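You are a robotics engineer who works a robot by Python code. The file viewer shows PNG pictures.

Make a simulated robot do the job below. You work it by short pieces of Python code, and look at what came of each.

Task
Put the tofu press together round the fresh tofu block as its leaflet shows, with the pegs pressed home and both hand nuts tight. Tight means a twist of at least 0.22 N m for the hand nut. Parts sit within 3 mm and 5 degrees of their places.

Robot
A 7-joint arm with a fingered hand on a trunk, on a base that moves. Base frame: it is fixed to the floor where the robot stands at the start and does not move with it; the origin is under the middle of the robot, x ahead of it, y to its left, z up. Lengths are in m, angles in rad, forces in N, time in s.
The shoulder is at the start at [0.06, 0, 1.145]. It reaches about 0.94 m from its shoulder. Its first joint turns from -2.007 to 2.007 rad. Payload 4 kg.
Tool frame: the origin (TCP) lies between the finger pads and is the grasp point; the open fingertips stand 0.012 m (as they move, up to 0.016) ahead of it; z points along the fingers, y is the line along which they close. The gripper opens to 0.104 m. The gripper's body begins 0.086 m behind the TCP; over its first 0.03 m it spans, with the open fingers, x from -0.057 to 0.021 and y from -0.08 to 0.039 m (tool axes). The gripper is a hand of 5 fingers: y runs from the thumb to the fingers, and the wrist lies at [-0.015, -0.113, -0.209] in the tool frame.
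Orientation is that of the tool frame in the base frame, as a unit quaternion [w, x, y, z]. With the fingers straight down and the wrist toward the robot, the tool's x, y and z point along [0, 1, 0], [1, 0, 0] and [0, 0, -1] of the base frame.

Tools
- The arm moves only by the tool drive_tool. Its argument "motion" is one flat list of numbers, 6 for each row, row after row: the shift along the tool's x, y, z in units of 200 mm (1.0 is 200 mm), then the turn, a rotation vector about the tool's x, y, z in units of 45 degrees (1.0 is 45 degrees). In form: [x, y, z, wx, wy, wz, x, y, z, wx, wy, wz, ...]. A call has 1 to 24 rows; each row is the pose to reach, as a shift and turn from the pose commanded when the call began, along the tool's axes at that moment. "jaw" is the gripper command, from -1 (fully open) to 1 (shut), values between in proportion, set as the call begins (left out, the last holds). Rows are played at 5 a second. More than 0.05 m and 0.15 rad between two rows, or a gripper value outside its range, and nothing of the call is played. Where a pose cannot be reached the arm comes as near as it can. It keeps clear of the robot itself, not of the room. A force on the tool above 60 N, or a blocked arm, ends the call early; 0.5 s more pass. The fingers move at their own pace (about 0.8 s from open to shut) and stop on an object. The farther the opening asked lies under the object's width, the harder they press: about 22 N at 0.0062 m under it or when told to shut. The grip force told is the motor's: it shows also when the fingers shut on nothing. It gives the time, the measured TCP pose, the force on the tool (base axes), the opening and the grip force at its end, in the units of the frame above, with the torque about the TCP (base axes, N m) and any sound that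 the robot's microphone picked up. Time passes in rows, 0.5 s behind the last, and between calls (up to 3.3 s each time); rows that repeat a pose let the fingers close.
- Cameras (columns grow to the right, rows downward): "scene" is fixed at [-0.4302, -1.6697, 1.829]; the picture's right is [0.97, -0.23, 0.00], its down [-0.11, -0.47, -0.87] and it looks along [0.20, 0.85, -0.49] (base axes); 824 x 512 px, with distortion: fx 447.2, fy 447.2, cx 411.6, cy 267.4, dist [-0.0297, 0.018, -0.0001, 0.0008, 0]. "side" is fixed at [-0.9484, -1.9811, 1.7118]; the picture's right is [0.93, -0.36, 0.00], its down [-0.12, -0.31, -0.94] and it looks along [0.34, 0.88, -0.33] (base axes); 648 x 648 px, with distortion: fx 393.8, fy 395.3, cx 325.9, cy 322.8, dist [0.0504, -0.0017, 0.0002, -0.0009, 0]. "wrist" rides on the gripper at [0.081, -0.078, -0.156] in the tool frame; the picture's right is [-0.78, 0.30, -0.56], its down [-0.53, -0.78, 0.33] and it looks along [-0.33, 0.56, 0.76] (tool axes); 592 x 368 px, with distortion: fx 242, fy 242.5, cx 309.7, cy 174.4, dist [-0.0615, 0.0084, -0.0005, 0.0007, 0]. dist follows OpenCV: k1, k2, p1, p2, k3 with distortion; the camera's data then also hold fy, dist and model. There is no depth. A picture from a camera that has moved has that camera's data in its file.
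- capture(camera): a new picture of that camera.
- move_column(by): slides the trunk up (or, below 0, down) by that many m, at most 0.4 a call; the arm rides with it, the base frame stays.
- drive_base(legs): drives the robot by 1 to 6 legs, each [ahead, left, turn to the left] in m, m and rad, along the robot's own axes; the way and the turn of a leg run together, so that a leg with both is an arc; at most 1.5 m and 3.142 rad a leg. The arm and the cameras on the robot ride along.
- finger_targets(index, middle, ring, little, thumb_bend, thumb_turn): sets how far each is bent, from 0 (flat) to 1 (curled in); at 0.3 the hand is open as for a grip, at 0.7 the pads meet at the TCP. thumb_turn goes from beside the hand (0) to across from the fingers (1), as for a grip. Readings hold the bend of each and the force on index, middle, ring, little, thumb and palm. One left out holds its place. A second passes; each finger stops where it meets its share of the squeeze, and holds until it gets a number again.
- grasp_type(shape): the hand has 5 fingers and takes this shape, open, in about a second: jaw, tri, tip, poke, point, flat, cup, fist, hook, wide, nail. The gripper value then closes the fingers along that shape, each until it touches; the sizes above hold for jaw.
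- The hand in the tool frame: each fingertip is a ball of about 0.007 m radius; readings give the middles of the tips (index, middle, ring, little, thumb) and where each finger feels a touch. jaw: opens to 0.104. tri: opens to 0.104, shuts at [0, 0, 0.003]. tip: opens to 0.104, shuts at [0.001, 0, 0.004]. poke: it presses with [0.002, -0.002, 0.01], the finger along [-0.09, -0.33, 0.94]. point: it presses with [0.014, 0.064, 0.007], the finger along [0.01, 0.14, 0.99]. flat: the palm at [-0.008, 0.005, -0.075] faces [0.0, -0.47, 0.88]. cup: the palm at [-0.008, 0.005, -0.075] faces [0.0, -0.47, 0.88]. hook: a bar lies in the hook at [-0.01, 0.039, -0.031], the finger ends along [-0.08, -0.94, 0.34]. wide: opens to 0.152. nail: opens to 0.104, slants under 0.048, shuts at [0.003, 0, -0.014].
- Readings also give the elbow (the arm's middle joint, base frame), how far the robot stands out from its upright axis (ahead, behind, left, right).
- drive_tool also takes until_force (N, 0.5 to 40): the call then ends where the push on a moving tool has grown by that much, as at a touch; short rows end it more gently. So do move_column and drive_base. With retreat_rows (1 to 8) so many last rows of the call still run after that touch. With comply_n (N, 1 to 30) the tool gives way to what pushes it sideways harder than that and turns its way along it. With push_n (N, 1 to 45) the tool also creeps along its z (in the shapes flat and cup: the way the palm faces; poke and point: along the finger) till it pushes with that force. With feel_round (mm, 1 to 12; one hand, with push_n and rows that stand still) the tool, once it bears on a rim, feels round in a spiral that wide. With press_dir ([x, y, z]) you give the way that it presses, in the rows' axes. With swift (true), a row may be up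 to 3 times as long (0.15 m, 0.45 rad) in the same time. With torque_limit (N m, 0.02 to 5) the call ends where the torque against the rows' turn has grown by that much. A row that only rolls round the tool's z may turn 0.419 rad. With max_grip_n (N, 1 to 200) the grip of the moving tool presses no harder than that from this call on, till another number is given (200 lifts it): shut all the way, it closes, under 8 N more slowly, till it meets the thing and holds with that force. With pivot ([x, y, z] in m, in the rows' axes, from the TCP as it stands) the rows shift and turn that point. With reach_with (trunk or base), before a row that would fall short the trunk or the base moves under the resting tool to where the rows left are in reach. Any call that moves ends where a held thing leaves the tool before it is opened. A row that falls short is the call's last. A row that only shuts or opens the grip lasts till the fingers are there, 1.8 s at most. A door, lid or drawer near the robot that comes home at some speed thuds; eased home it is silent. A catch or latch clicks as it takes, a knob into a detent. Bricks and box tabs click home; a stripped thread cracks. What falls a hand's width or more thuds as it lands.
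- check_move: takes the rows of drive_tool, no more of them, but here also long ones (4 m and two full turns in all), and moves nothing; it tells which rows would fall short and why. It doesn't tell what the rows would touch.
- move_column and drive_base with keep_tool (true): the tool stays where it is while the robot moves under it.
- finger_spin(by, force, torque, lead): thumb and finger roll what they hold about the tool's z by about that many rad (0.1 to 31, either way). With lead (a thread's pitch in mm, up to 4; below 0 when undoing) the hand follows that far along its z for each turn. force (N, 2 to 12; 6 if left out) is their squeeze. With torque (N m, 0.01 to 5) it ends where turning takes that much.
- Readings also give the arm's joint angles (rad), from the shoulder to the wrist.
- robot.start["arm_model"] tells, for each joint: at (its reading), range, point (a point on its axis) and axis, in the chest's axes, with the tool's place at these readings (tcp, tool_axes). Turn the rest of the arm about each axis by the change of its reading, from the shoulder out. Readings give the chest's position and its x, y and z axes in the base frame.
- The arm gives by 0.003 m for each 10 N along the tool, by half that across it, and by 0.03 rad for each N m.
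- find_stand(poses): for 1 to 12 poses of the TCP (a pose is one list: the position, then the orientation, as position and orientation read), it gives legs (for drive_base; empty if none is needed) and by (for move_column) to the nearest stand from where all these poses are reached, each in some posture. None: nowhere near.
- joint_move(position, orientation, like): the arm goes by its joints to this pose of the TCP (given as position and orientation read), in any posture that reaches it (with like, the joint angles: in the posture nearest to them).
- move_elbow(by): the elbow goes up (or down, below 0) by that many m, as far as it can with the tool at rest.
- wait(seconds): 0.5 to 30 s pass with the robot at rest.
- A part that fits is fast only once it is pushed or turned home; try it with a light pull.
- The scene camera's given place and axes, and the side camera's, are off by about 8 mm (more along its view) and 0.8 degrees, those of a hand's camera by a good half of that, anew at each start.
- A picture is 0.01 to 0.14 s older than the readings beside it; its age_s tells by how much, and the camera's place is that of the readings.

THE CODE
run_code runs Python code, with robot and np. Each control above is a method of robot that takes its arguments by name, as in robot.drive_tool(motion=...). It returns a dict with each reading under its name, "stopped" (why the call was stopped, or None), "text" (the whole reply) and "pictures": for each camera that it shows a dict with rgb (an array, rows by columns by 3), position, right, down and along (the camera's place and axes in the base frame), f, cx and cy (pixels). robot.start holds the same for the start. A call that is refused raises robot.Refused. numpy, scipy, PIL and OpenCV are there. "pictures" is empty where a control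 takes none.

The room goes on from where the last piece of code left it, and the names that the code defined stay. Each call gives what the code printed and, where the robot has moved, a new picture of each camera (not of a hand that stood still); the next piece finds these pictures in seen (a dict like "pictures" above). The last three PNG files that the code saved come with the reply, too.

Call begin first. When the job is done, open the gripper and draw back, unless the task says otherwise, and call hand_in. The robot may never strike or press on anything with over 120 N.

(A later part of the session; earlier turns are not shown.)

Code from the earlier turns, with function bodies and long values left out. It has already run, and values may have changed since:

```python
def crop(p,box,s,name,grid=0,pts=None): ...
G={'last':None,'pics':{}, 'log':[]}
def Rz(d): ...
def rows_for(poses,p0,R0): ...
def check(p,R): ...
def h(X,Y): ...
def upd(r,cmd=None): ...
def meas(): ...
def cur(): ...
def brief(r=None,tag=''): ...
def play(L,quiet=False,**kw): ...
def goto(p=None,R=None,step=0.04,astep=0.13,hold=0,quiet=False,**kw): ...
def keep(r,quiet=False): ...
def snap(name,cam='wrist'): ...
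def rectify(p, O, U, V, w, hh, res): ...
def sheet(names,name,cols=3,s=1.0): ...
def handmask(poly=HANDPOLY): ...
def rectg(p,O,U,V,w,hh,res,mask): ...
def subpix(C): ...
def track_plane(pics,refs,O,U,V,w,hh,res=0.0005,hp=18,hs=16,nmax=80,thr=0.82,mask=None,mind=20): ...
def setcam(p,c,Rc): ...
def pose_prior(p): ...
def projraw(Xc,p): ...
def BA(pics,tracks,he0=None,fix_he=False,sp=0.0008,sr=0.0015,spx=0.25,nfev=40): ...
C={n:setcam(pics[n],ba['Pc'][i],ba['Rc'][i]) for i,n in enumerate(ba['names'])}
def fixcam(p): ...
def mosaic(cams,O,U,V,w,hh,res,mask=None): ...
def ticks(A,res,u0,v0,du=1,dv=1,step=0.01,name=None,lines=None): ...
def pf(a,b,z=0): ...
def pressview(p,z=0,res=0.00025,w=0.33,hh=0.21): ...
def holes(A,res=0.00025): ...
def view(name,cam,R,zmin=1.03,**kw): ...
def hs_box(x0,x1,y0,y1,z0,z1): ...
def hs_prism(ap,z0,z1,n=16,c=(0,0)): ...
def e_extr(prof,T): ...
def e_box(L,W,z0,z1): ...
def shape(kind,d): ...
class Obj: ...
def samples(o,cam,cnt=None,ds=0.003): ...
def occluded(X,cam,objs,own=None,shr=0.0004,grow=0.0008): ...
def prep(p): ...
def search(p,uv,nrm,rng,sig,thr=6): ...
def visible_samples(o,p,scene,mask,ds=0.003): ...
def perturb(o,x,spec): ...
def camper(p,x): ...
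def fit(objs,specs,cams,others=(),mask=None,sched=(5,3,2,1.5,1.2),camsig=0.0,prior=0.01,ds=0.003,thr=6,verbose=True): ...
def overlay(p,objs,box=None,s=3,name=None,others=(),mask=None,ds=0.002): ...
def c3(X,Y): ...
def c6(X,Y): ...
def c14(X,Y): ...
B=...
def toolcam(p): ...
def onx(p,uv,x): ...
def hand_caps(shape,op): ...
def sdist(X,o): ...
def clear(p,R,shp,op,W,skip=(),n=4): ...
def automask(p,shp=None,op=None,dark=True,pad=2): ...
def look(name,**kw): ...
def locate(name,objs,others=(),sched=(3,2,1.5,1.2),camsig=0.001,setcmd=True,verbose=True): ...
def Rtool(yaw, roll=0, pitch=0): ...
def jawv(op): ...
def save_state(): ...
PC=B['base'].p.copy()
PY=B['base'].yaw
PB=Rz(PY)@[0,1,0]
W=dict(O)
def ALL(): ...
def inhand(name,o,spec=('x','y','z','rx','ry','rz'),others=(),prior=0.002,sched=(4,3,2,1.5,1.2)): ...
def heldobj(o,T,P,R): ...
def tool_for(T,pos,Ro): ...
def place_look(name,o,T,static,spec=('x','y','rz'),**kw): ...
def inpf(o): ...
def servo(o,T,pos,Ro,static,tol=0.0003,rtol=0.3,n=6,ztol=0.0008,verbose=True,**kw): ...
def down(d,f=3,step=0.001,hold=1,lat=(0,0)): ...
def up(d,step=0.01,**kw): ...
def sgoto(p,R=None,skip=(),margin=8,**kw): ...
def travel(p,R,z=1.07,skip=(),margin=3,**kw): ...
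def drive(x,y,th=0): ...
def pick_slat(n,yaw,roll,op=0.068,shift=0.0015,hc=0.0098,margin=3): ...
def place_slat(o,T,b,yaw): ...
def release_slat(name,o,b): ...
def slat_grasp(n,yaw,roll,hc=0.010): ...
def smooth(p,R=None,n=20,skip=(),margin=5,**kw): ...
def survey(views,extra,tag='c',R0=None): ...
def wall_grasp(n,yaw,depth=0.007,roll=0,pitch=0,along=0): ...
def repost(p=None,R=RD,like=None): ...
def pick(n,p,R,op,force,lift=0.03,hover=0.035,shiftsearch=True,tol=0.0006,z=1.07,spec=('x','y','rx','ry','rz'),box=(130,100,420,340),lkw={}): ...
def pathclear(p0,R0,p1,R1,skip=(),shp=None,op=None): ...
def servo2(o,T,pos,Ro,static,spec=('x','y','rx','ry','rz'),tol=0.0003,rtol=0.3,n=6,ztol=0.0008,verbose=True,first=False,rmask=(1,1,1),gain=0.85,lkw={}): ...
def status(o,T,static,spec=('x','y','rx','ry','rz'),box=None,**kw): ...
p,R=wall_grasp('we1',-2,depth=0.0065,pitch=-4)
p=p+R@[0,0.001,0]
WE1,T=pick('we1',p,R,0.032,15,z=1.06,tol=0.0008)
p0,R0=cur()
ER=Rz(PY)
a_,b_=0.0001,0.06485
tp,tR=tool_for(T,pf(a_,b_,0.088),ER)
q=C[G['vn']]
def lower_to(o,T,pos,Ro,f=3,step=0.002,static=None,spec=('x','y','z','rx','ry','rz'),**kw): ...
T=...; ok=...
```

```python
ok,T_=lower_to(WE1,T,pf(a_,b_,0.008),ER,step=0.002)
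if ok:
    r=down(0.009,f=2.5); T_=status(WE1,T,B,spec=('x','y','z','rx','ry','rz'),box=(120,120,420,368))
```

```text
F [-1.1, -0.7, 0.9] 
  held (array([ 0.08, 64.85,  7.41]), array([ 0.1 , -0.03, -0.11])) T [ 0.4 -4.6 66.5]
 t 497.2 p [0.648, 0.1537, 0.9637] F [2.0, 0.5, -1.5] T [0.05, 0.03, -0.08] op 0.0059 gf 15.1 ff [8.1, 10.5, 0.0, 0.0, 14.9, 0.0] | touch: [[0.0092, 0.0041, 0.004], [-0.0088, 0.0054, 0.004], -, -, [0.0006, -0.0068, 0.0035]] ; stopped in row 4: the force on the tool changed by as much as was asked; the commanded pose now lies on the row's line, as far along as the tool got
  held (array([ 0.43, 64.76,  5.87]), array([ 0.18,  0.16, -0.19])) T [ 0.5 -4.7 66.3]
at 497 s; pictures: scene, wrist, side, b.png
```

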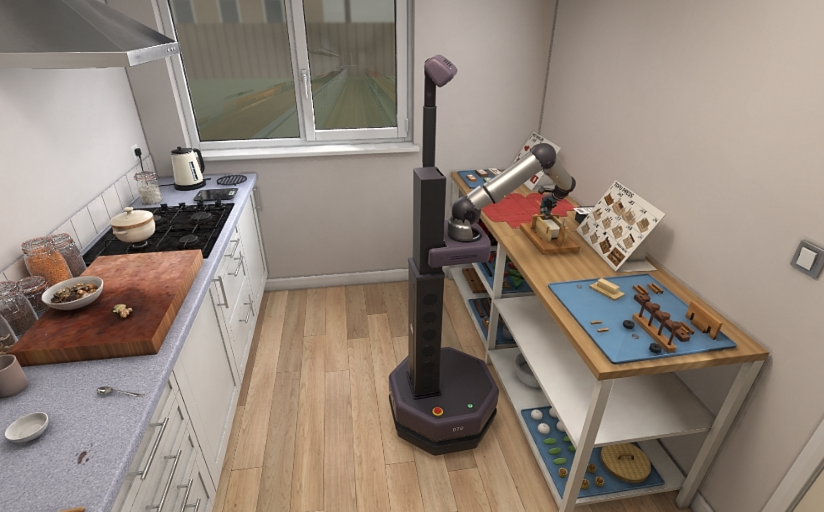

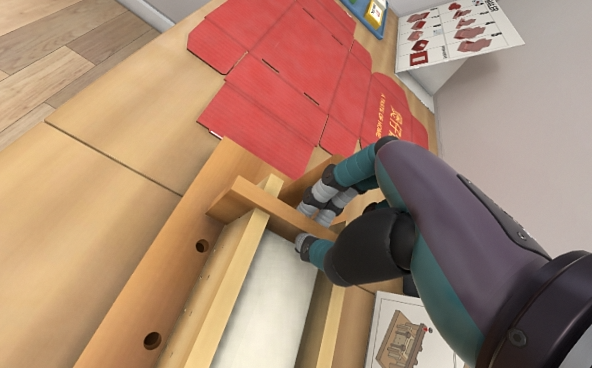

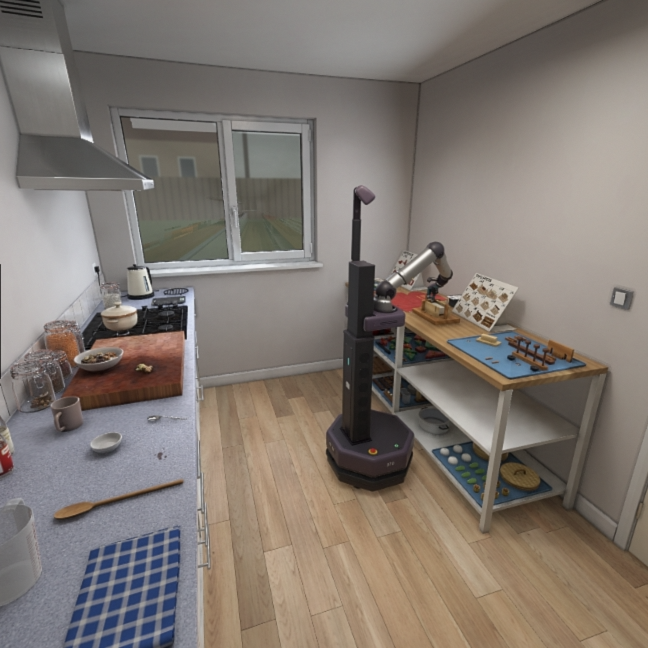

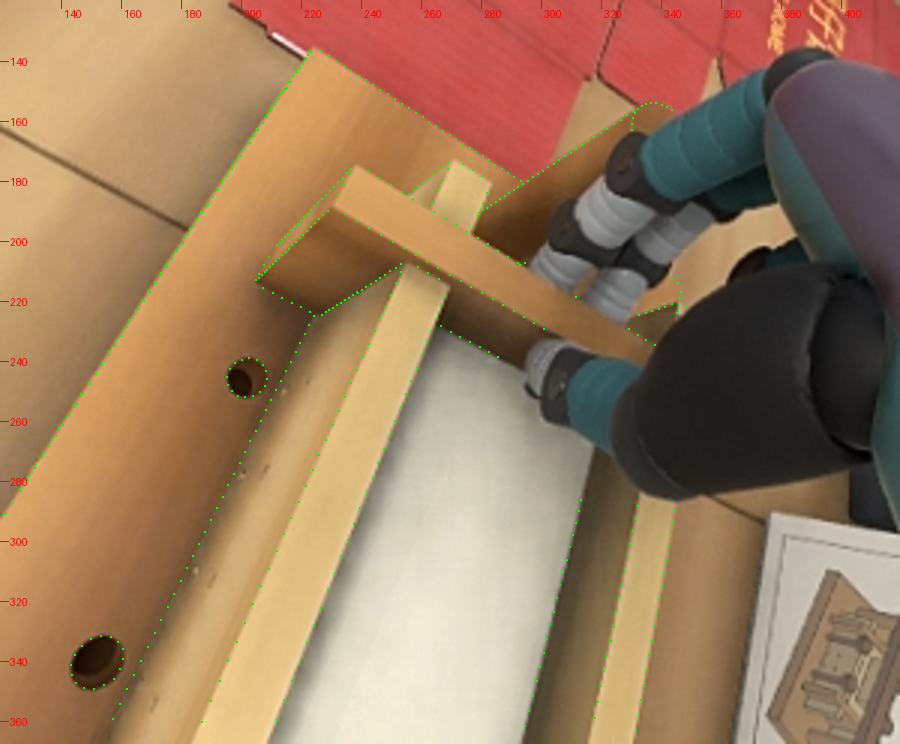

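```python
r=keep(robot.wait(seconds=1.5)); print(r['fingertips'])
q=C[G['vn']]; print(clear(q['P'],q['R'],'tri',0.010,ALL(),n=3))
crop(q,(280,120,400,260),7,'a.png',grid=20)
```

```text
t 498.7 p [0.648, 0.1538, 0.9641] F [1.5, 0.1, -0.5] T [0.05, 0.01, -0.04] op 0.0059 gf 15.2 ff [8.0, 10.0, 0.1, 0.0, 14.9, 0.0] | mean force: [1.06, -0.65, -1.13] ; touch: [[0.0087, 0.0045, 0.0041], [-0.0084, 0.0061, 0.0035], -, -, [0.0006, -0.0066, 0.0027]]
[[0.0095, 0.0096, 0.0038], [-0.0086, 0.0083, 0.0038], [-0.0252, -0.0039, -0.0657], [-0.0368, -0.0063, -0.0718], [0.0, -0.0111, 0.0027]]
[(7.3, 'tofu', [0, -13, 3]), (8.0, 'postL', [-9, 23, -25]), (16.7, 'wl1', [-9, 12, 4])]
at 499 s; pictures: scene, wrist, side, a.png
```

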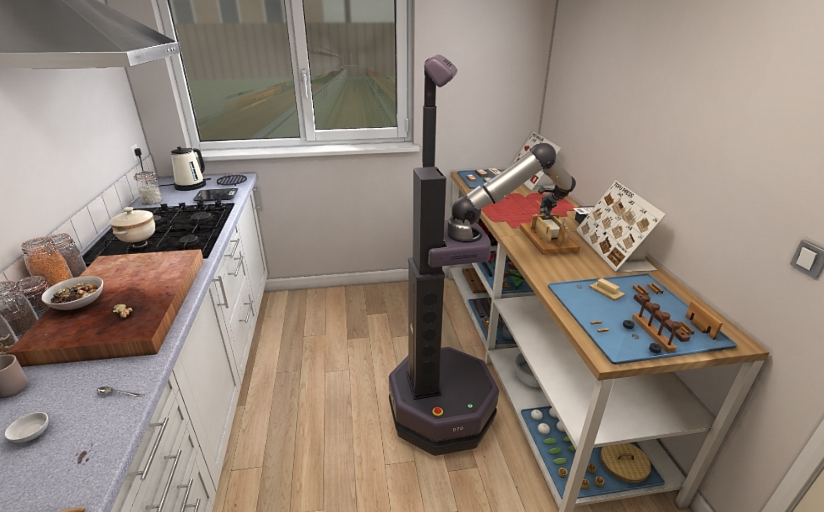

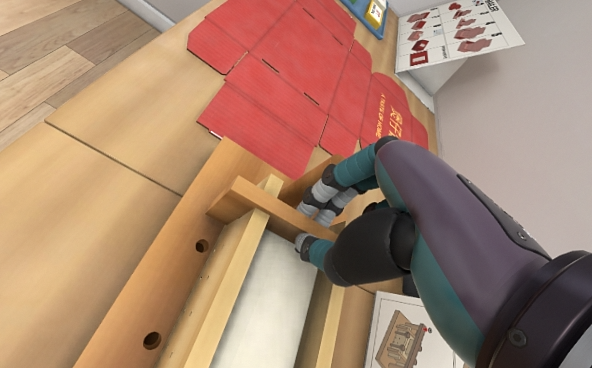

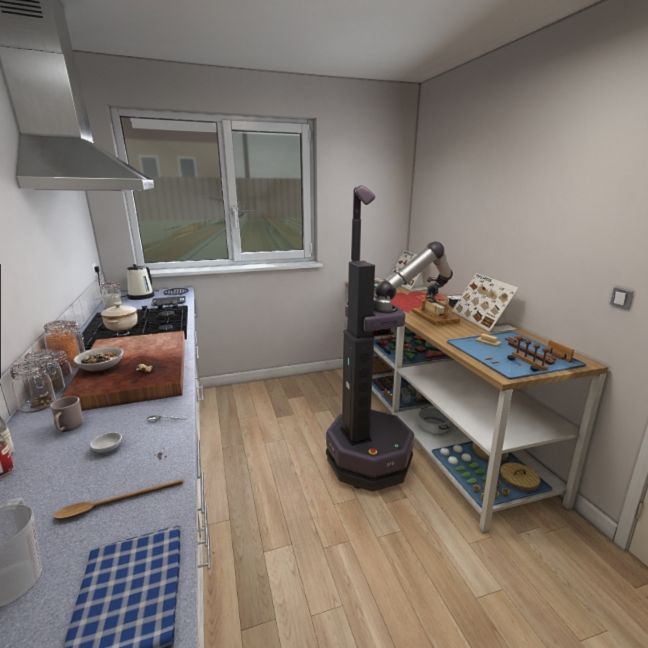

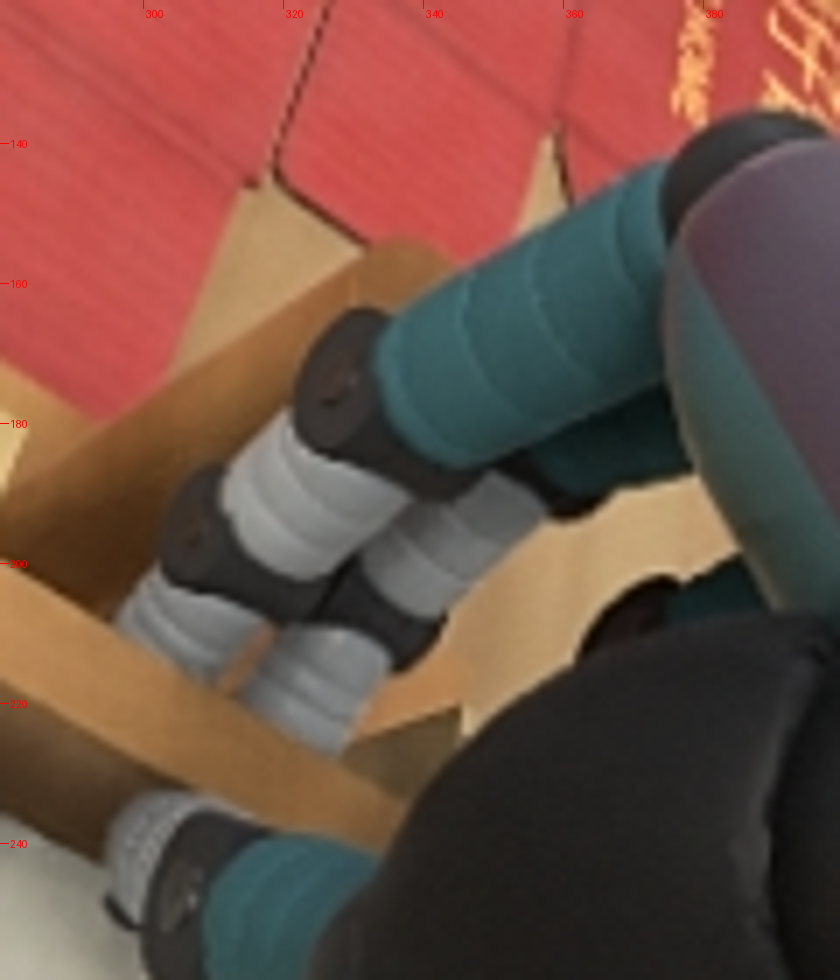

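```python
r=down(0.008,f=4); T_=status(WE1,T,B,spec=('x','y','z','rx','ry','rz'))
keep(robot.wait(seconds=1))
```

```text
t 500.0 p [0.648, 0.1538, 0.9639] F [-0.2, -2.5, 0.4] T [0.11, 0.02, 0.01] op 0.0059 gf 15.0 ff [7.8, 10.3, 0.1, 0.0, 15.0, 0.1] | touch: [[0.0093, 0.0038, 0.0039], [-0.0086, 0.0051, 0.0045], -, -, [-0.0004, -0.0078, 0.0033]] ; stopped in row 4: the force on the tool changed by as much as was asked; the commanded pose now lies on the row's line, as far along as the tool got
  held (array([ 0.36, 65.03,  6.06]), array([ 0.3 ,  0.07, -0.15])) T [ 0.6 -4.7 66.3]
 t 501.0 p [0.6478, 0.1536, 0.964] F [1.1, 1.2, -0.6] T [0.05, -0.01, 0.0] op 0.0059 gf 14.9 ff [8.5, 9.5, 0.1, 0.0, 14.1, 0.0] | mean force: [0.75, 0.24, -0.22] ; touch: [[0.0096, 0.0057, 0.0039], [-0.0089, 0.0051, 0.004], -, -, [0.0, -0.0065, 0.0036]]
at 501 s; pictures: scene, wrist, side
```

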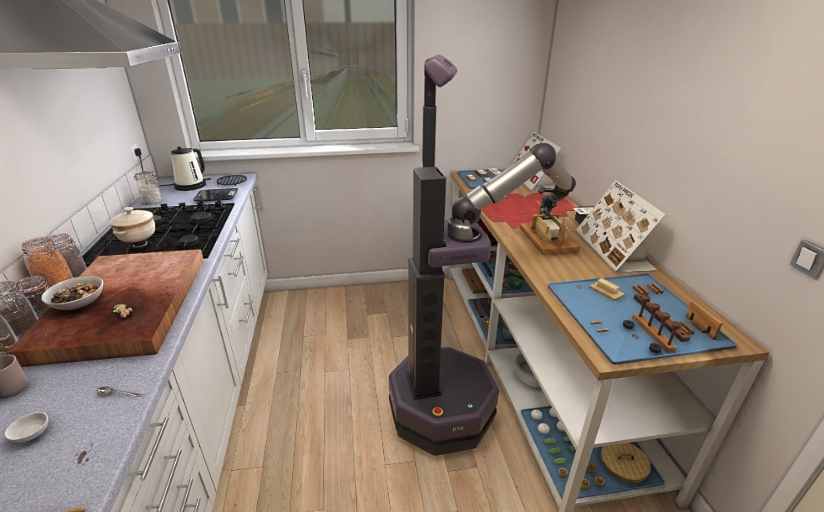

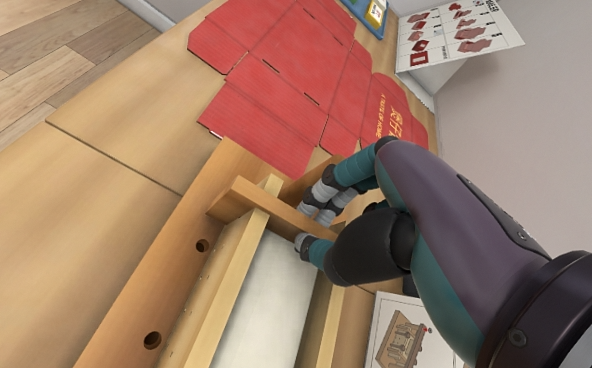

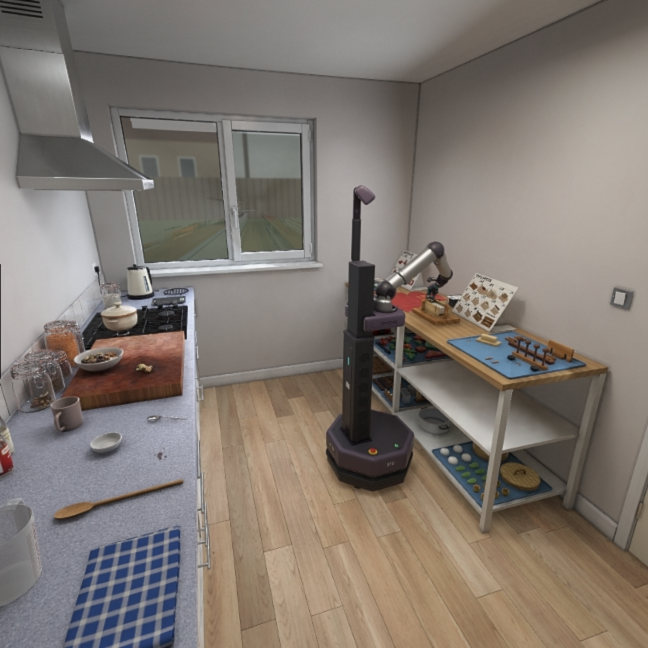

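```python
print(G['last']['bend'])
tb=G['last']['bend'][4]
r=keep(robot.finger_targets(thumb_bend=float(tb-0.07))); print(r['fingertips'],r['bend'])
G['held']=None
p0,R0=cur(); goto(p0-PB*0.0005+[0,0,0.000],hold=2)
q=look('g'); q=locate('g',B,others=[G['heldnow']])
o=Obj('wallE',WE1.d,pf(0.0002,0.0649,0.001),PY)
fit({'o':o},{'o':['x','y','z','rx','ry','rz']},{'g':q},others=B.values(),sched=(5,3,2,1.5,1.2),ds=0.002,prior=0.003); print(inpf(o))
overlay(q,[o]+list(B.values()),(160,140,380,320),4,'b.png',mask=q['mask'],ds=0.003)
```

```text
[0.69, 0.69, 1.0, 1.0, 0.66, 1.0]
 t 502.2 p [0.6479, 0.1533, 0.9642] F [1.8, 1.7, 1.7] T [0.05, 0.02, -0.04] op 0.0193 gf 2.2 ff [0.9, 3.2, 0.1, 0.1, 0.1, 0.1] | mean force: [1.11, 1.96, 0.38] ; touch: [[0.0101, 0.0048, 0.0041], [-0.0095, 0.0052, 0.0047], -, -, -]
[[0.0094, 0.0112, 0.0036], [-0.0089, 0.0107, 0.0048], [-0.0252, -0.0039, -0.0657], [-0.036, -0.0053, -0.0715], [-0.0014, -0.0214, 0.0039]] [0.66, 0.66, 1.0, 1.0, 0.59, 1.0]
 t 502.9 p [0.6478, 0.1532, 0.9641] F [0.3, 0.2, 0.5] T [0.06, 0.0, -0.04] op 0.0195 gf 1.4 ff [0.7, 3.0, 0.0, 0.1, 0.1, 0.1] | mean force: [0.93, 0.9, 0.59] ; touch: [[0.0106, 0.0044, 0.0036], [-0.0049, 0.0396, -0.0196], -, -, -]
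g loc [646.1 153.  964.2] vs reading [-0.7  0.3 -0.2] n 427 med 0.17 true-cmd [-0.1 -0.1  0.2] [-2.8  0.4 -0.2]
o wallE d=[134.8  12.   69.2  39.5  13.3  35.5] p=[645.6 153.  893.8] yaw=-3.68 tilt=0.72 n 164 med 0.10 sd [0.41 0.86 1.71 0.89 0.65 0.47]
(array([-0.12, 65.56,  2.38]), array([-0.38,  0.62, -0.06]))
at 503 s; pictures: scene, wrist, side, b.png
```

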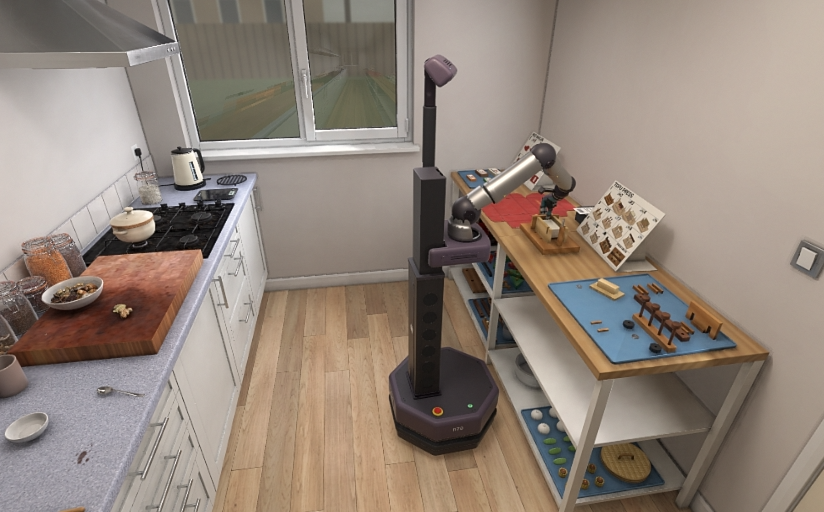

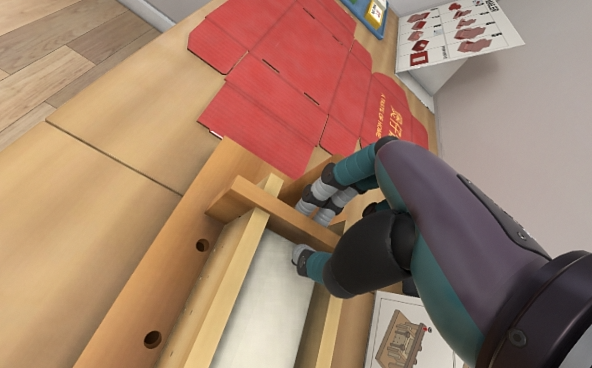

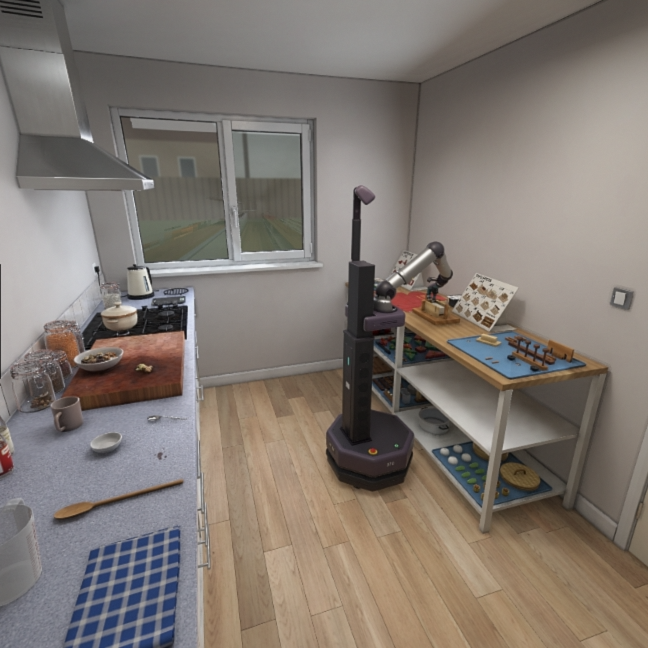

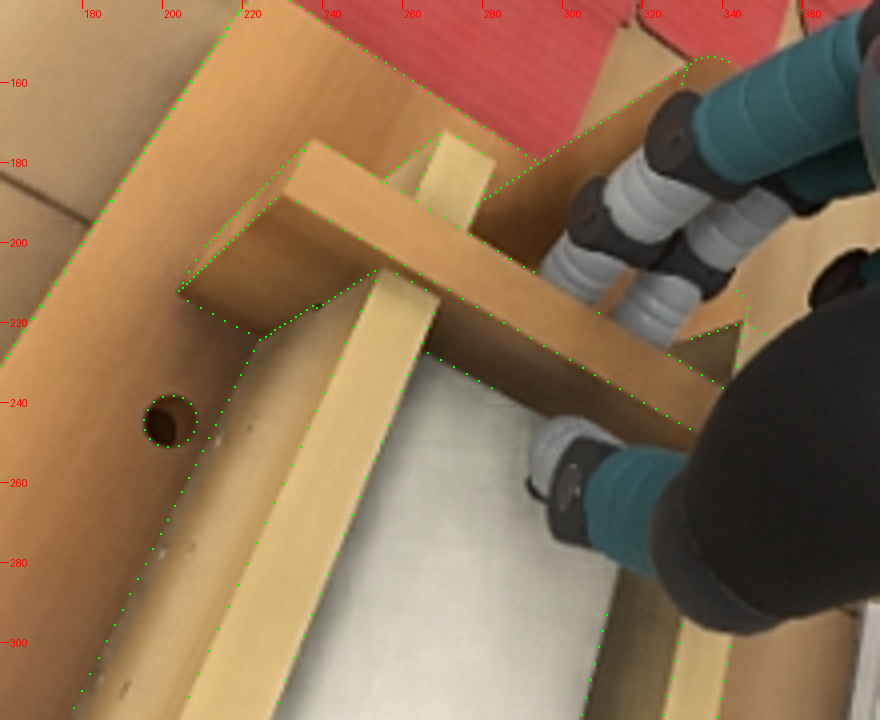

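```python
r=keep(robot.finger_targets(index=0.63))
p0,R0=cur(); goto(p0+PB*0.001+[0,0,0.004],step=0.001,hold=2)
p0,R0=cur(); goto(p0+PB*0.002+[0,0,0.006],step=0.001,hold=2)
q=look('g'); q=locate('g',B,others=[o])
fit({'o':o},{'o':['x','y','z','rx','ry','rz']},{'g':q},others=B.values(),sched=(5,3,2,1.5,1.2),ds=0.002,prior=0.004); print(inpf(o))
overlay(q,[o]+list(B.values()),(160,140,380,320),4,'b.png',mask=q['mask'],ds=0.003)
```

```text
t 503.8 p [0.6471, 0.1538, 0.9637] F [0.2, -1.7, 0.5] T [0.09, 0.0, -0.06] op 0.0227 gf 1.3 ff [0.1, 3.2, 0.1, 0.0, 0.0, 0.0] | mean force: [0.43, -0.16, 0.32] ; touch: [-, [-0.0046, 0.0408, -0.0203], -, -, -]
 t 505.3 p [0.6469, 0.1549, 0.9685] F [0.3, 0.2, 0.3] T [-0.03, 0.0, -0.02] op 0.0227 gf 0.3 ff [0.0, 0.2, 0.0, 0.1, 0.1, 0.0] | mean force: [0.27, -0.48, 0.38]
 t 507.2 p [0.6465, 0.1566, 0.9736] F [0.3, -1.3, 0.7] T [0.03, -0.04, -0.06] op 0.0237 gf 0.8 ff [0.1, 0.6, 0.0, 0.0, 0.0, 0.0] | mean force: [0.07, -0.56, 0.4] ; touch: [-, [-0.0021, 0.0461, -0.0297], -, -, -]
g loc [645.7 156.3 973.4] vs reading [-0.2 -0.2  0.2] n 454 med 0.21 true-cmd [-0.6  0.3 -0.8] [-0.8  0.2  0.8]
o wallE d=[134.8  12.   69.2  39.5  13.3  35.5] p=[645.9 152.1 891. ] yaw=-3.75 tilt=0.17 n 176 med 0.13 sd [0.43 0.77 2.02 0.81 0.65 0.5 ]
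(array([ 0.32, 64.73, -0.42]), array([-0.17,  0.02, -0.13]))
at 507 s; pictures: scene, wrist, side, b.png
```

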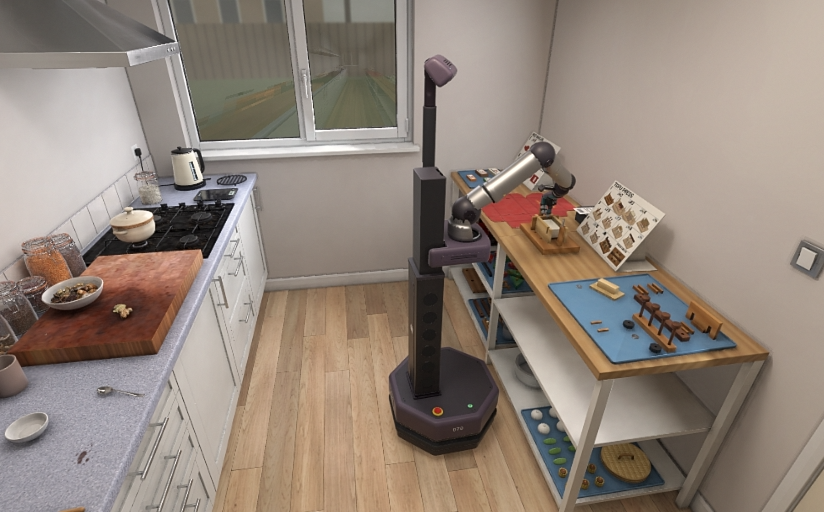

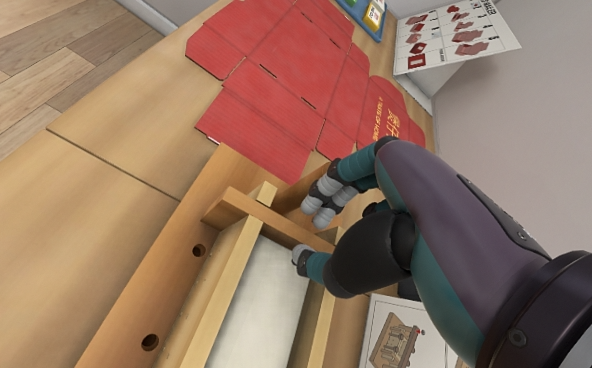

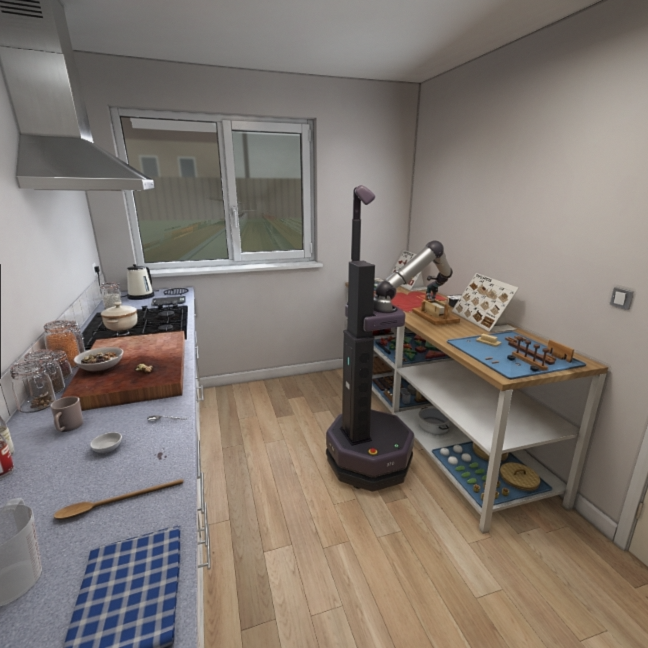

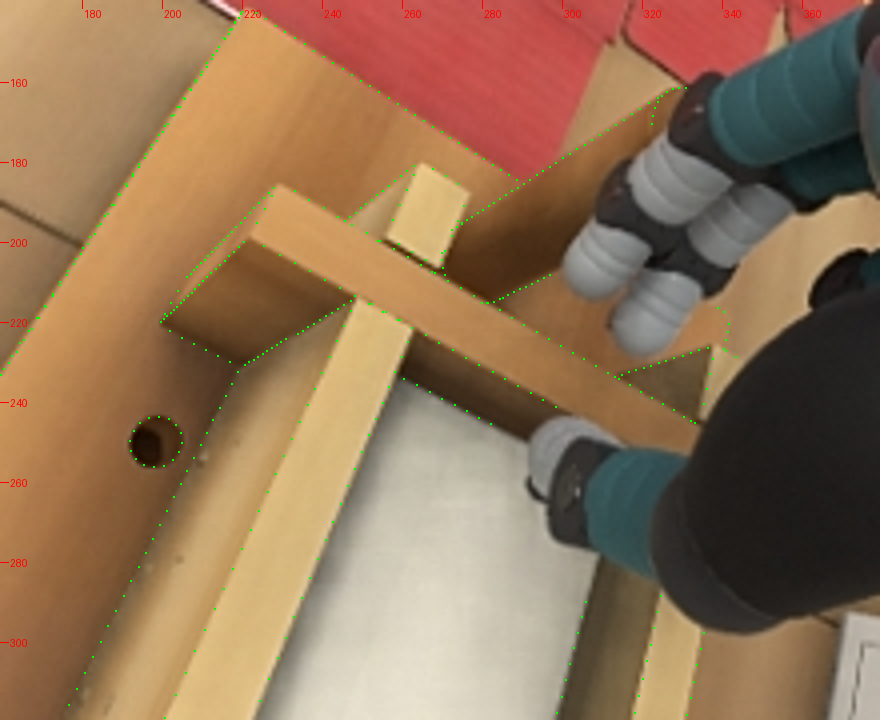

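```python
p0,R0=cur(); goto(p0-PB*0.0015+[0,0,0.004],step=0.002,quiet=True)
p0,R0=cur(); goto(p0-PB*0.008+[0,0,0.012],step=0.004,quiet=True)
up(0.06,hold=1); brief()
src=open('lib7.py').read()
src=src.replace("else: P=[(x0,h+7,4+dz),(x0+1,h+13,-11+dz),((x0+x1)/2,min(h+21,h*0.7+29),-34+dz),(x1,28,-79)]",
"elif x1>0: P=[(x0,h+7,4+dz),(x0+1,h+14,-10+dz),((x0+x1)/2,min(h+24,h*0.62+31),-33+dz),(x1,28,-79)]\n        else: P=[(x0,h+7,4+dz),(x0+1,min(h+19,h*0.8+22),-8+dz),((x0+x1)/2,33.7+0.583*h,-30+dz),(x1,30,-79)]")
open('lib7.py','w').write(src); exec(src.split('def sdist')[0])
goto(jaw=jawv(0.03),hold=2,quiet=True)
o.p[2]=PC[2]+0.001; o.R=Rz(PY); W['we1']=o
cams=survey([(None,None),(pf(0.0,0.02,0.18),Rtool(PY+40)),(pf(0.0,0,0.18),Rtool(PY)),(pf(0.03,-0.07,0.18),Rtool(PY))],[o])
B['we1']=o
def refit_press(cams,specs):
    keys=list(specs)+['base']
    fit({k:B[k] for k in keys},specs,cams,others=[v for k,v in B.items() if k not in keys],sched=(3,2,1.5,1.2),ds=0.002,camsig=0.0005,verbose=False)
    for k in specs: print(k,inpf(B[k]))
refit_press(cams,{k:['x','y','z','rz'] for k in('wl1','wl2','we1','tofu')})
for pitch in(-10,-14,-18):
    p,R=wall_grasp('we2',-2,depth=0.0065,pitch=pitch); Tn=(R.T@(W['we2'].p-p),R.T@W['we2'].R)
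    tp,tR=tool_for(Tn,pf(0,-0.0657,0.004),Rz(PY+180)); print(pitch,clear(tp,tR,'tri',0.008,ALL(),n=2),clear(tp,tR,'tri',0.02,ALL(),n=2))
```

```text
t 511.4 p [0.6449, 0.1461, 1.0504] F [0.0, 0.0, 0.3] T [-0.02, -0.02, -0.01] op 0.0237 gf 0.0 ff [0.1, 0.0, 0.0, 0.0, 0.0, 0.0] | 
wl1 (array([39.52, -0.41, -4.82]), array([  0.  ,   0.  , -90.01]))
wl2 (array([-39.3 ,  -0.44,  -4.78]), array([  0.  ,   0.  , -89.99]))
we1 (array([ 0.28, 64.51,  0.57]), array([0.  , 0.  , 0.03]))
tofu (array([-0.06, -0.48, 11.2 ]), array([  0.  ,   0.  , -90.05]))
-10 [(4.0, 'postR', [-9, 31, -21]), (4.1, 'tofu', [0, -12, 3])] [(0.2, 'postR', [-9, 35, -21]), (3.1, 'tofu', [0, -18, 3])]
-14 [(3.3, 'tofu', [0, -12, 3]), (6.2, 'postR', [-9, 31, -21])] [(1.8, 'tofu', [0, -18, 3]), (2.6, 'postR', [-8, 33, -17])]
-18 [(2.5, 'tofu', [0, -12, 3]), (8.5, 'postR', [-9, 31, -21])] [(0.6, 'tofu', [0, -18, 3]), (4.5, 'postR', [-8, 33, -17])]
at 517 s; pictures: scene, wrist, side
```

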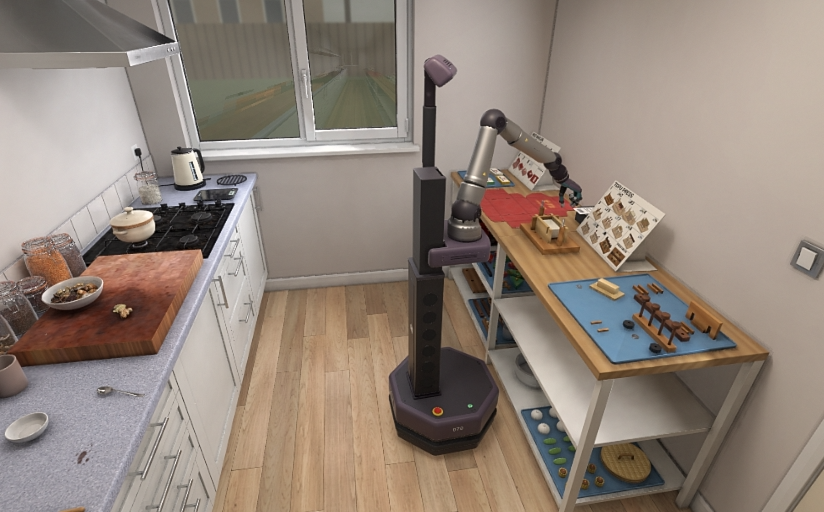

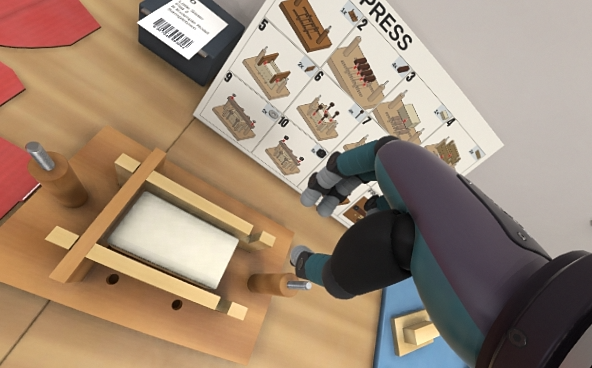

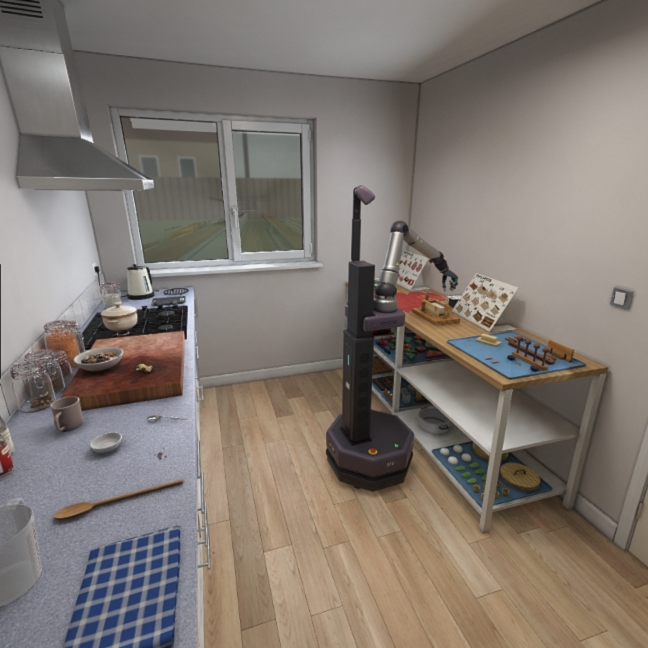

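```python
for pitch,off in((-8,-0.009),(-10,-0.009),(-8,-0.012)):
    p,R=wall_grasp('we2',-2,depth=0.0072,pitch=pitch); p=p+R@[off,0.001,0]; Tn=(R.T@(W['we2'].p-p),R.T@W['we2'].R)
    tp,tR=tool_for(Tn,pf(0,-0.0657,0.002),Rz(PY+180)); print(pitch,off,clear(tp,tR,'tri',0.008,ALL(),n=3),clear(tp,tR,'tri',0.02,ALL(),n=2))
sgoto([0.58,-0.12,1.12],Rtool(-2),quiet=True)
drive(0.06,-0.62)
p,R=wall_grasp('we2',-2,depth=0.0072,pitch=-9); p=p+R@[-0.010,0.001,0]
WE2,T=pick('we2',p,R,0.032,16,z=1.06,tol=0.0008)
```

```text
-8 -0.009 [(2.0, 'tofu', [0, -12, 3]), (4.8, 'postR', [-9, 36, -30]), (7.8, 'wl2', [-9, 11, 4])] [(1.1, 'tofu', [0, -18, 3]), (1.4, 'postR', [10, 30, -24])]
-10 -0.009 [(1.6, 'tofu', [0, -12, 3]), (6.1, 'postR', [-9, 36, -30]), (7.8, 'wl2', [-9, 11, 4])] [(0.5, 'tofu', [0, -18, 3]), (2.6, 'postR', [10, 30, -24])]
-8 -0.012 [(2.0, 'tofu', [0, -12, 3]), (4.8, 'wl2', [-9, 11, 4]), (6.3, 'postR', [10, 28, -33])] [(1.1, 'tofu', [0, -18, 3]), (1.6, 'postR', [10, 30, -24])]
base [0.0641, -0.6189, -0.0] None
g loc [ 833.  -686.   966.4] vs reading [0.5 1.7 0.5] n 306 med 0.19 true-cmd [-1.4 -2.5 -1.1] [0.4 4.  2.2]
  servo 0 v82 err mm [1.02 0.3  0.96] deg [-0.22 -0.11  0.14] F [0.0, 0.1, -0.1]
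  servo 3 v85 err mm [ 0.66 -0.41 -0.78] deg [-0.37  0.04 -0.27] F [-0.1, -0.8, 0.8]
 t 534.6 p [0.8353, -0.6838, 0.9316] F [0.1, 0.1, -0.4] T [0.01, 0.02, -0.01] op 0.0054 gf 15.4 ff [6.2, 8.4, 0.0, 0.0, 15.0, 0.1] | mean force: [0.02, 0.02, 0.05] ; touch: [[0.009, 0.0057, 0.0029], [-0.0071, 0.0036, 0.0026], -, -, [-0.0001, -0.0079, 0.0034]]
we2_a loc [ 835.  -684.3  931.4] vs reading [-0.1  0.   0. ] n 97 med 0.19 true-cmd [-0.1 -0.7 -0.4] [1.4 0.5 1.5]
 t 537.0 p [0.834, -0.6831, 0.9607] F [-0.2, 0.1, -0.2] T [-0.05, -0.01, 0.02] op 0.0054 gf 16.0 ff [6.6, 8.1, 0.0, 0.1, 14.8, 0.1] | mean force: [-0.04, 0.18, -0.62] ; touch: [[0.0091, 0.005, 0.0024], [-0.0081, 0.0039, 0.0034], -, -, [0.0007, -0.0082, 0.0035]]
we2_b loc [ 834.7 -683.9  961.4] vs reading [-0.1  0.   0.2] n 115 med 0.18 true-cmd [-0.3  0.3 -0. ] [ 0.9 -0.9  0. ]
held wallE d=[134.8  12.   69.2  39.5  13.3  35.5] p=[ 836.4 -674.2  896.8] yaw=-93.28 tilt=2.50 n 349 med 0.16 sd [0.13 0.15 0.48 0.27 0.3 ]
T0 [ 11.0094 -11.0748  63.6055] T [10.0892 -8.7727 63.9738] [-2.4443 -0.2084  1.382 ]
at 537 s; pictures: scene, wrist, side, a.png
```

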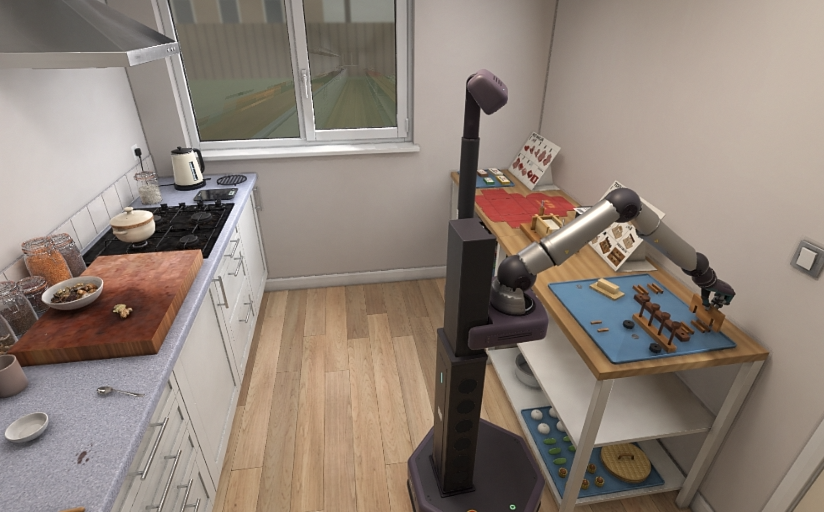

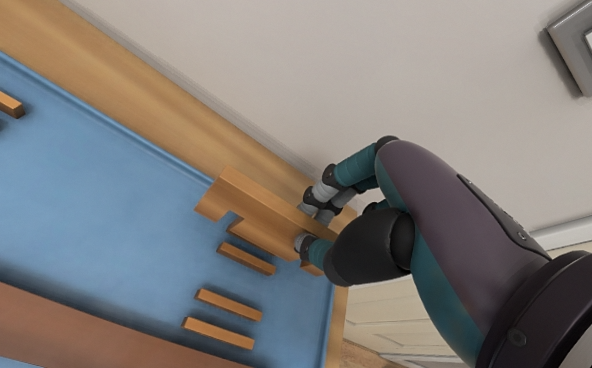

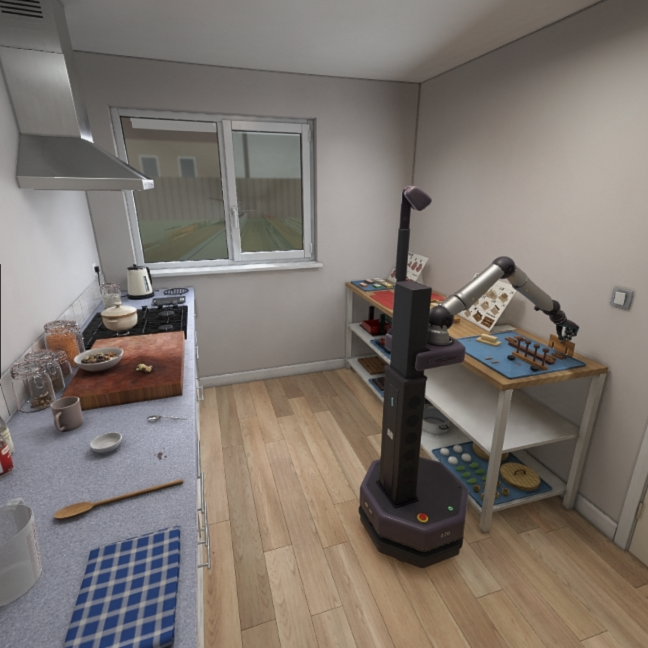

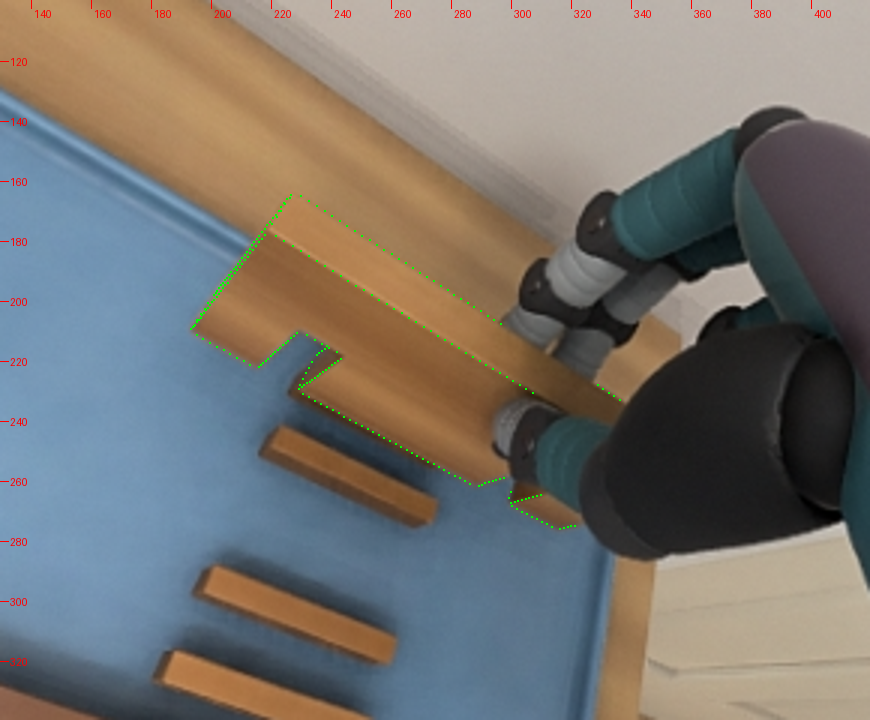

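```python
G['held']=(WE2,T)
p0,R0=cur(); smooth([p0[0]-0.03,p0[1],1.12],n=10,margin=3)
smooth([0.60,-0.62,1.13],Rtool(-30,0,-6),n=12)
drive(0.07,-0.05)
ER=Rz(PY+180); a_,b_=0.0001,-0.0657
tp,tR=tool_for(T,pf(a_,b_,0.16),ER)
smooth(tp,tR,n=20)
tp,tR=tool_for(T,pf(a_,b_,0.088),ER); smooth(tp,tR,n=10); goto(hold=2,quiet=True)
print(G['last']['joint angles'],G['last']['elbow'])
T=status(WE2,T,B)
ok,T=servo2(WE2,T,pf(a_,b_,0.074),ER,B,first=True,tol=0.0004,rtol=0.35,n=6,ztol=0.0015)
q=C[G['vn']]; overlay(q,[G['heldnow']]+list(B.values()),(120,120,420,368),3,'b.png',mask=q['mask'],ds=0.003)
if ok: ok,T_=lower_to(WE2,T,pf(a_,b_,0.064),ER,step=0.0015)
if ok: ok,T_=lower_to(WE2,T,pf(a_,b_,0.042),ER,step=0.003)
if ok: ok,T=servo2(WE2,T,pf(a_,b_,0.0385),ER,B,first=True,tol=0.00035,rtol=0.35,n=6,ztol=0.001)
if ok:
    r=down(0.010,f=3); T_=status(WE2,T,B,spec=('x','y','z','rx','ry','rz'))
```

```text
base [0.0699, -0.0501, 0.011] None
[-1.061, 1.117, -1.283, 1.375, 0.288, 1.349, 1.571] [0.281, 0.223, 1.3006]
  held (array([ -0.72, -67.1 ,  88.64]), array([ -0.08,  -1.79, 179.12])) T [ 9.  -7.9 64.1]
  servo 0 v87 err mm [-0.29 -2.14 -0.6 ] deg [-2.06  0.5  -1.91] F [-0.4, 0.0, -0.2] T [ 8.5 -6.3 64.3]
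  servo 1 v88 err mm [-0.5   0.12  0.1 ] deg [-0.84 -0.14 -0.35] F [0.2, -0.2, -0.6] T [ 8.5 -6.2 64.3]
  servo 2 v89 err mm [ 0.57 -0.49  0.12] deg [-0.11 -0.18  0.03] F [0.5, 0.2, -1.2] T [ 8.5 -6.1 64.3]
  servo 3 v90 err mm [-0.48 -0.15 -0.09] deg [ 0.02 -0.11 -0.05] F [-0.6, 0.4, -1.4] T [ 8.4 -6.1 64.3]
  servo 4 v91 err mm [0.11 0.37 0.01] deg [-0.05  0.41  0.01] F [0.1, 0.1, -0.4] T [ 8.4 -6.1 64.3]
  servo 5 v92 err mm [0.1  0.09 0.01] deg [ 0.18 -0.11 -0.04] F [-1.4, 0.2, -1.3] T [ 8.4 -6.1 64.3]
  F [0.3, -0.2, -0.8] 
  held (array([  0.21, -66.4 ,  65.44]), array([   0.24,    0.33, -179.21])) T [ 8.7 -6.5 63.4]
  F [0.2, -0.8, -0.4] 
  held (array([ -0.14, -65.81,  40.43]), array([  0.57,   0.48, 179.86])) T [ 8.7 -5.3 64.8]
  servo 0 v95 err mm [ 0.06 -0.13  0.22] deg [-0.27 -0.17  0.3 ] F [-0.5, 0.4, -0.5] T [ 8.5 -5.9 64.3]
 t 565.6 p [0.627, 0.0211, 0.9842] F [1.0, 1.1, -0.3] T [-0.05, -0.02, 0.0] op 0.0053 gf 15.8 ff [5.7, 8.9, 0.0, 0.0, 14.6, 0.0] | touch: [[0.0087, 0.0051, 0.0038], [-0.0075, 0.0037, 0.0027], -, -, [0.0, -0.0082, 0.0029]]
  held (array([  0.23, -65.97,  29.61]), array([  -0.07,    0.67, -179.67])) T [ 9.1 -6.1 64.6]
at 566 s; pictures: scene, wrist, side, b.png
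```

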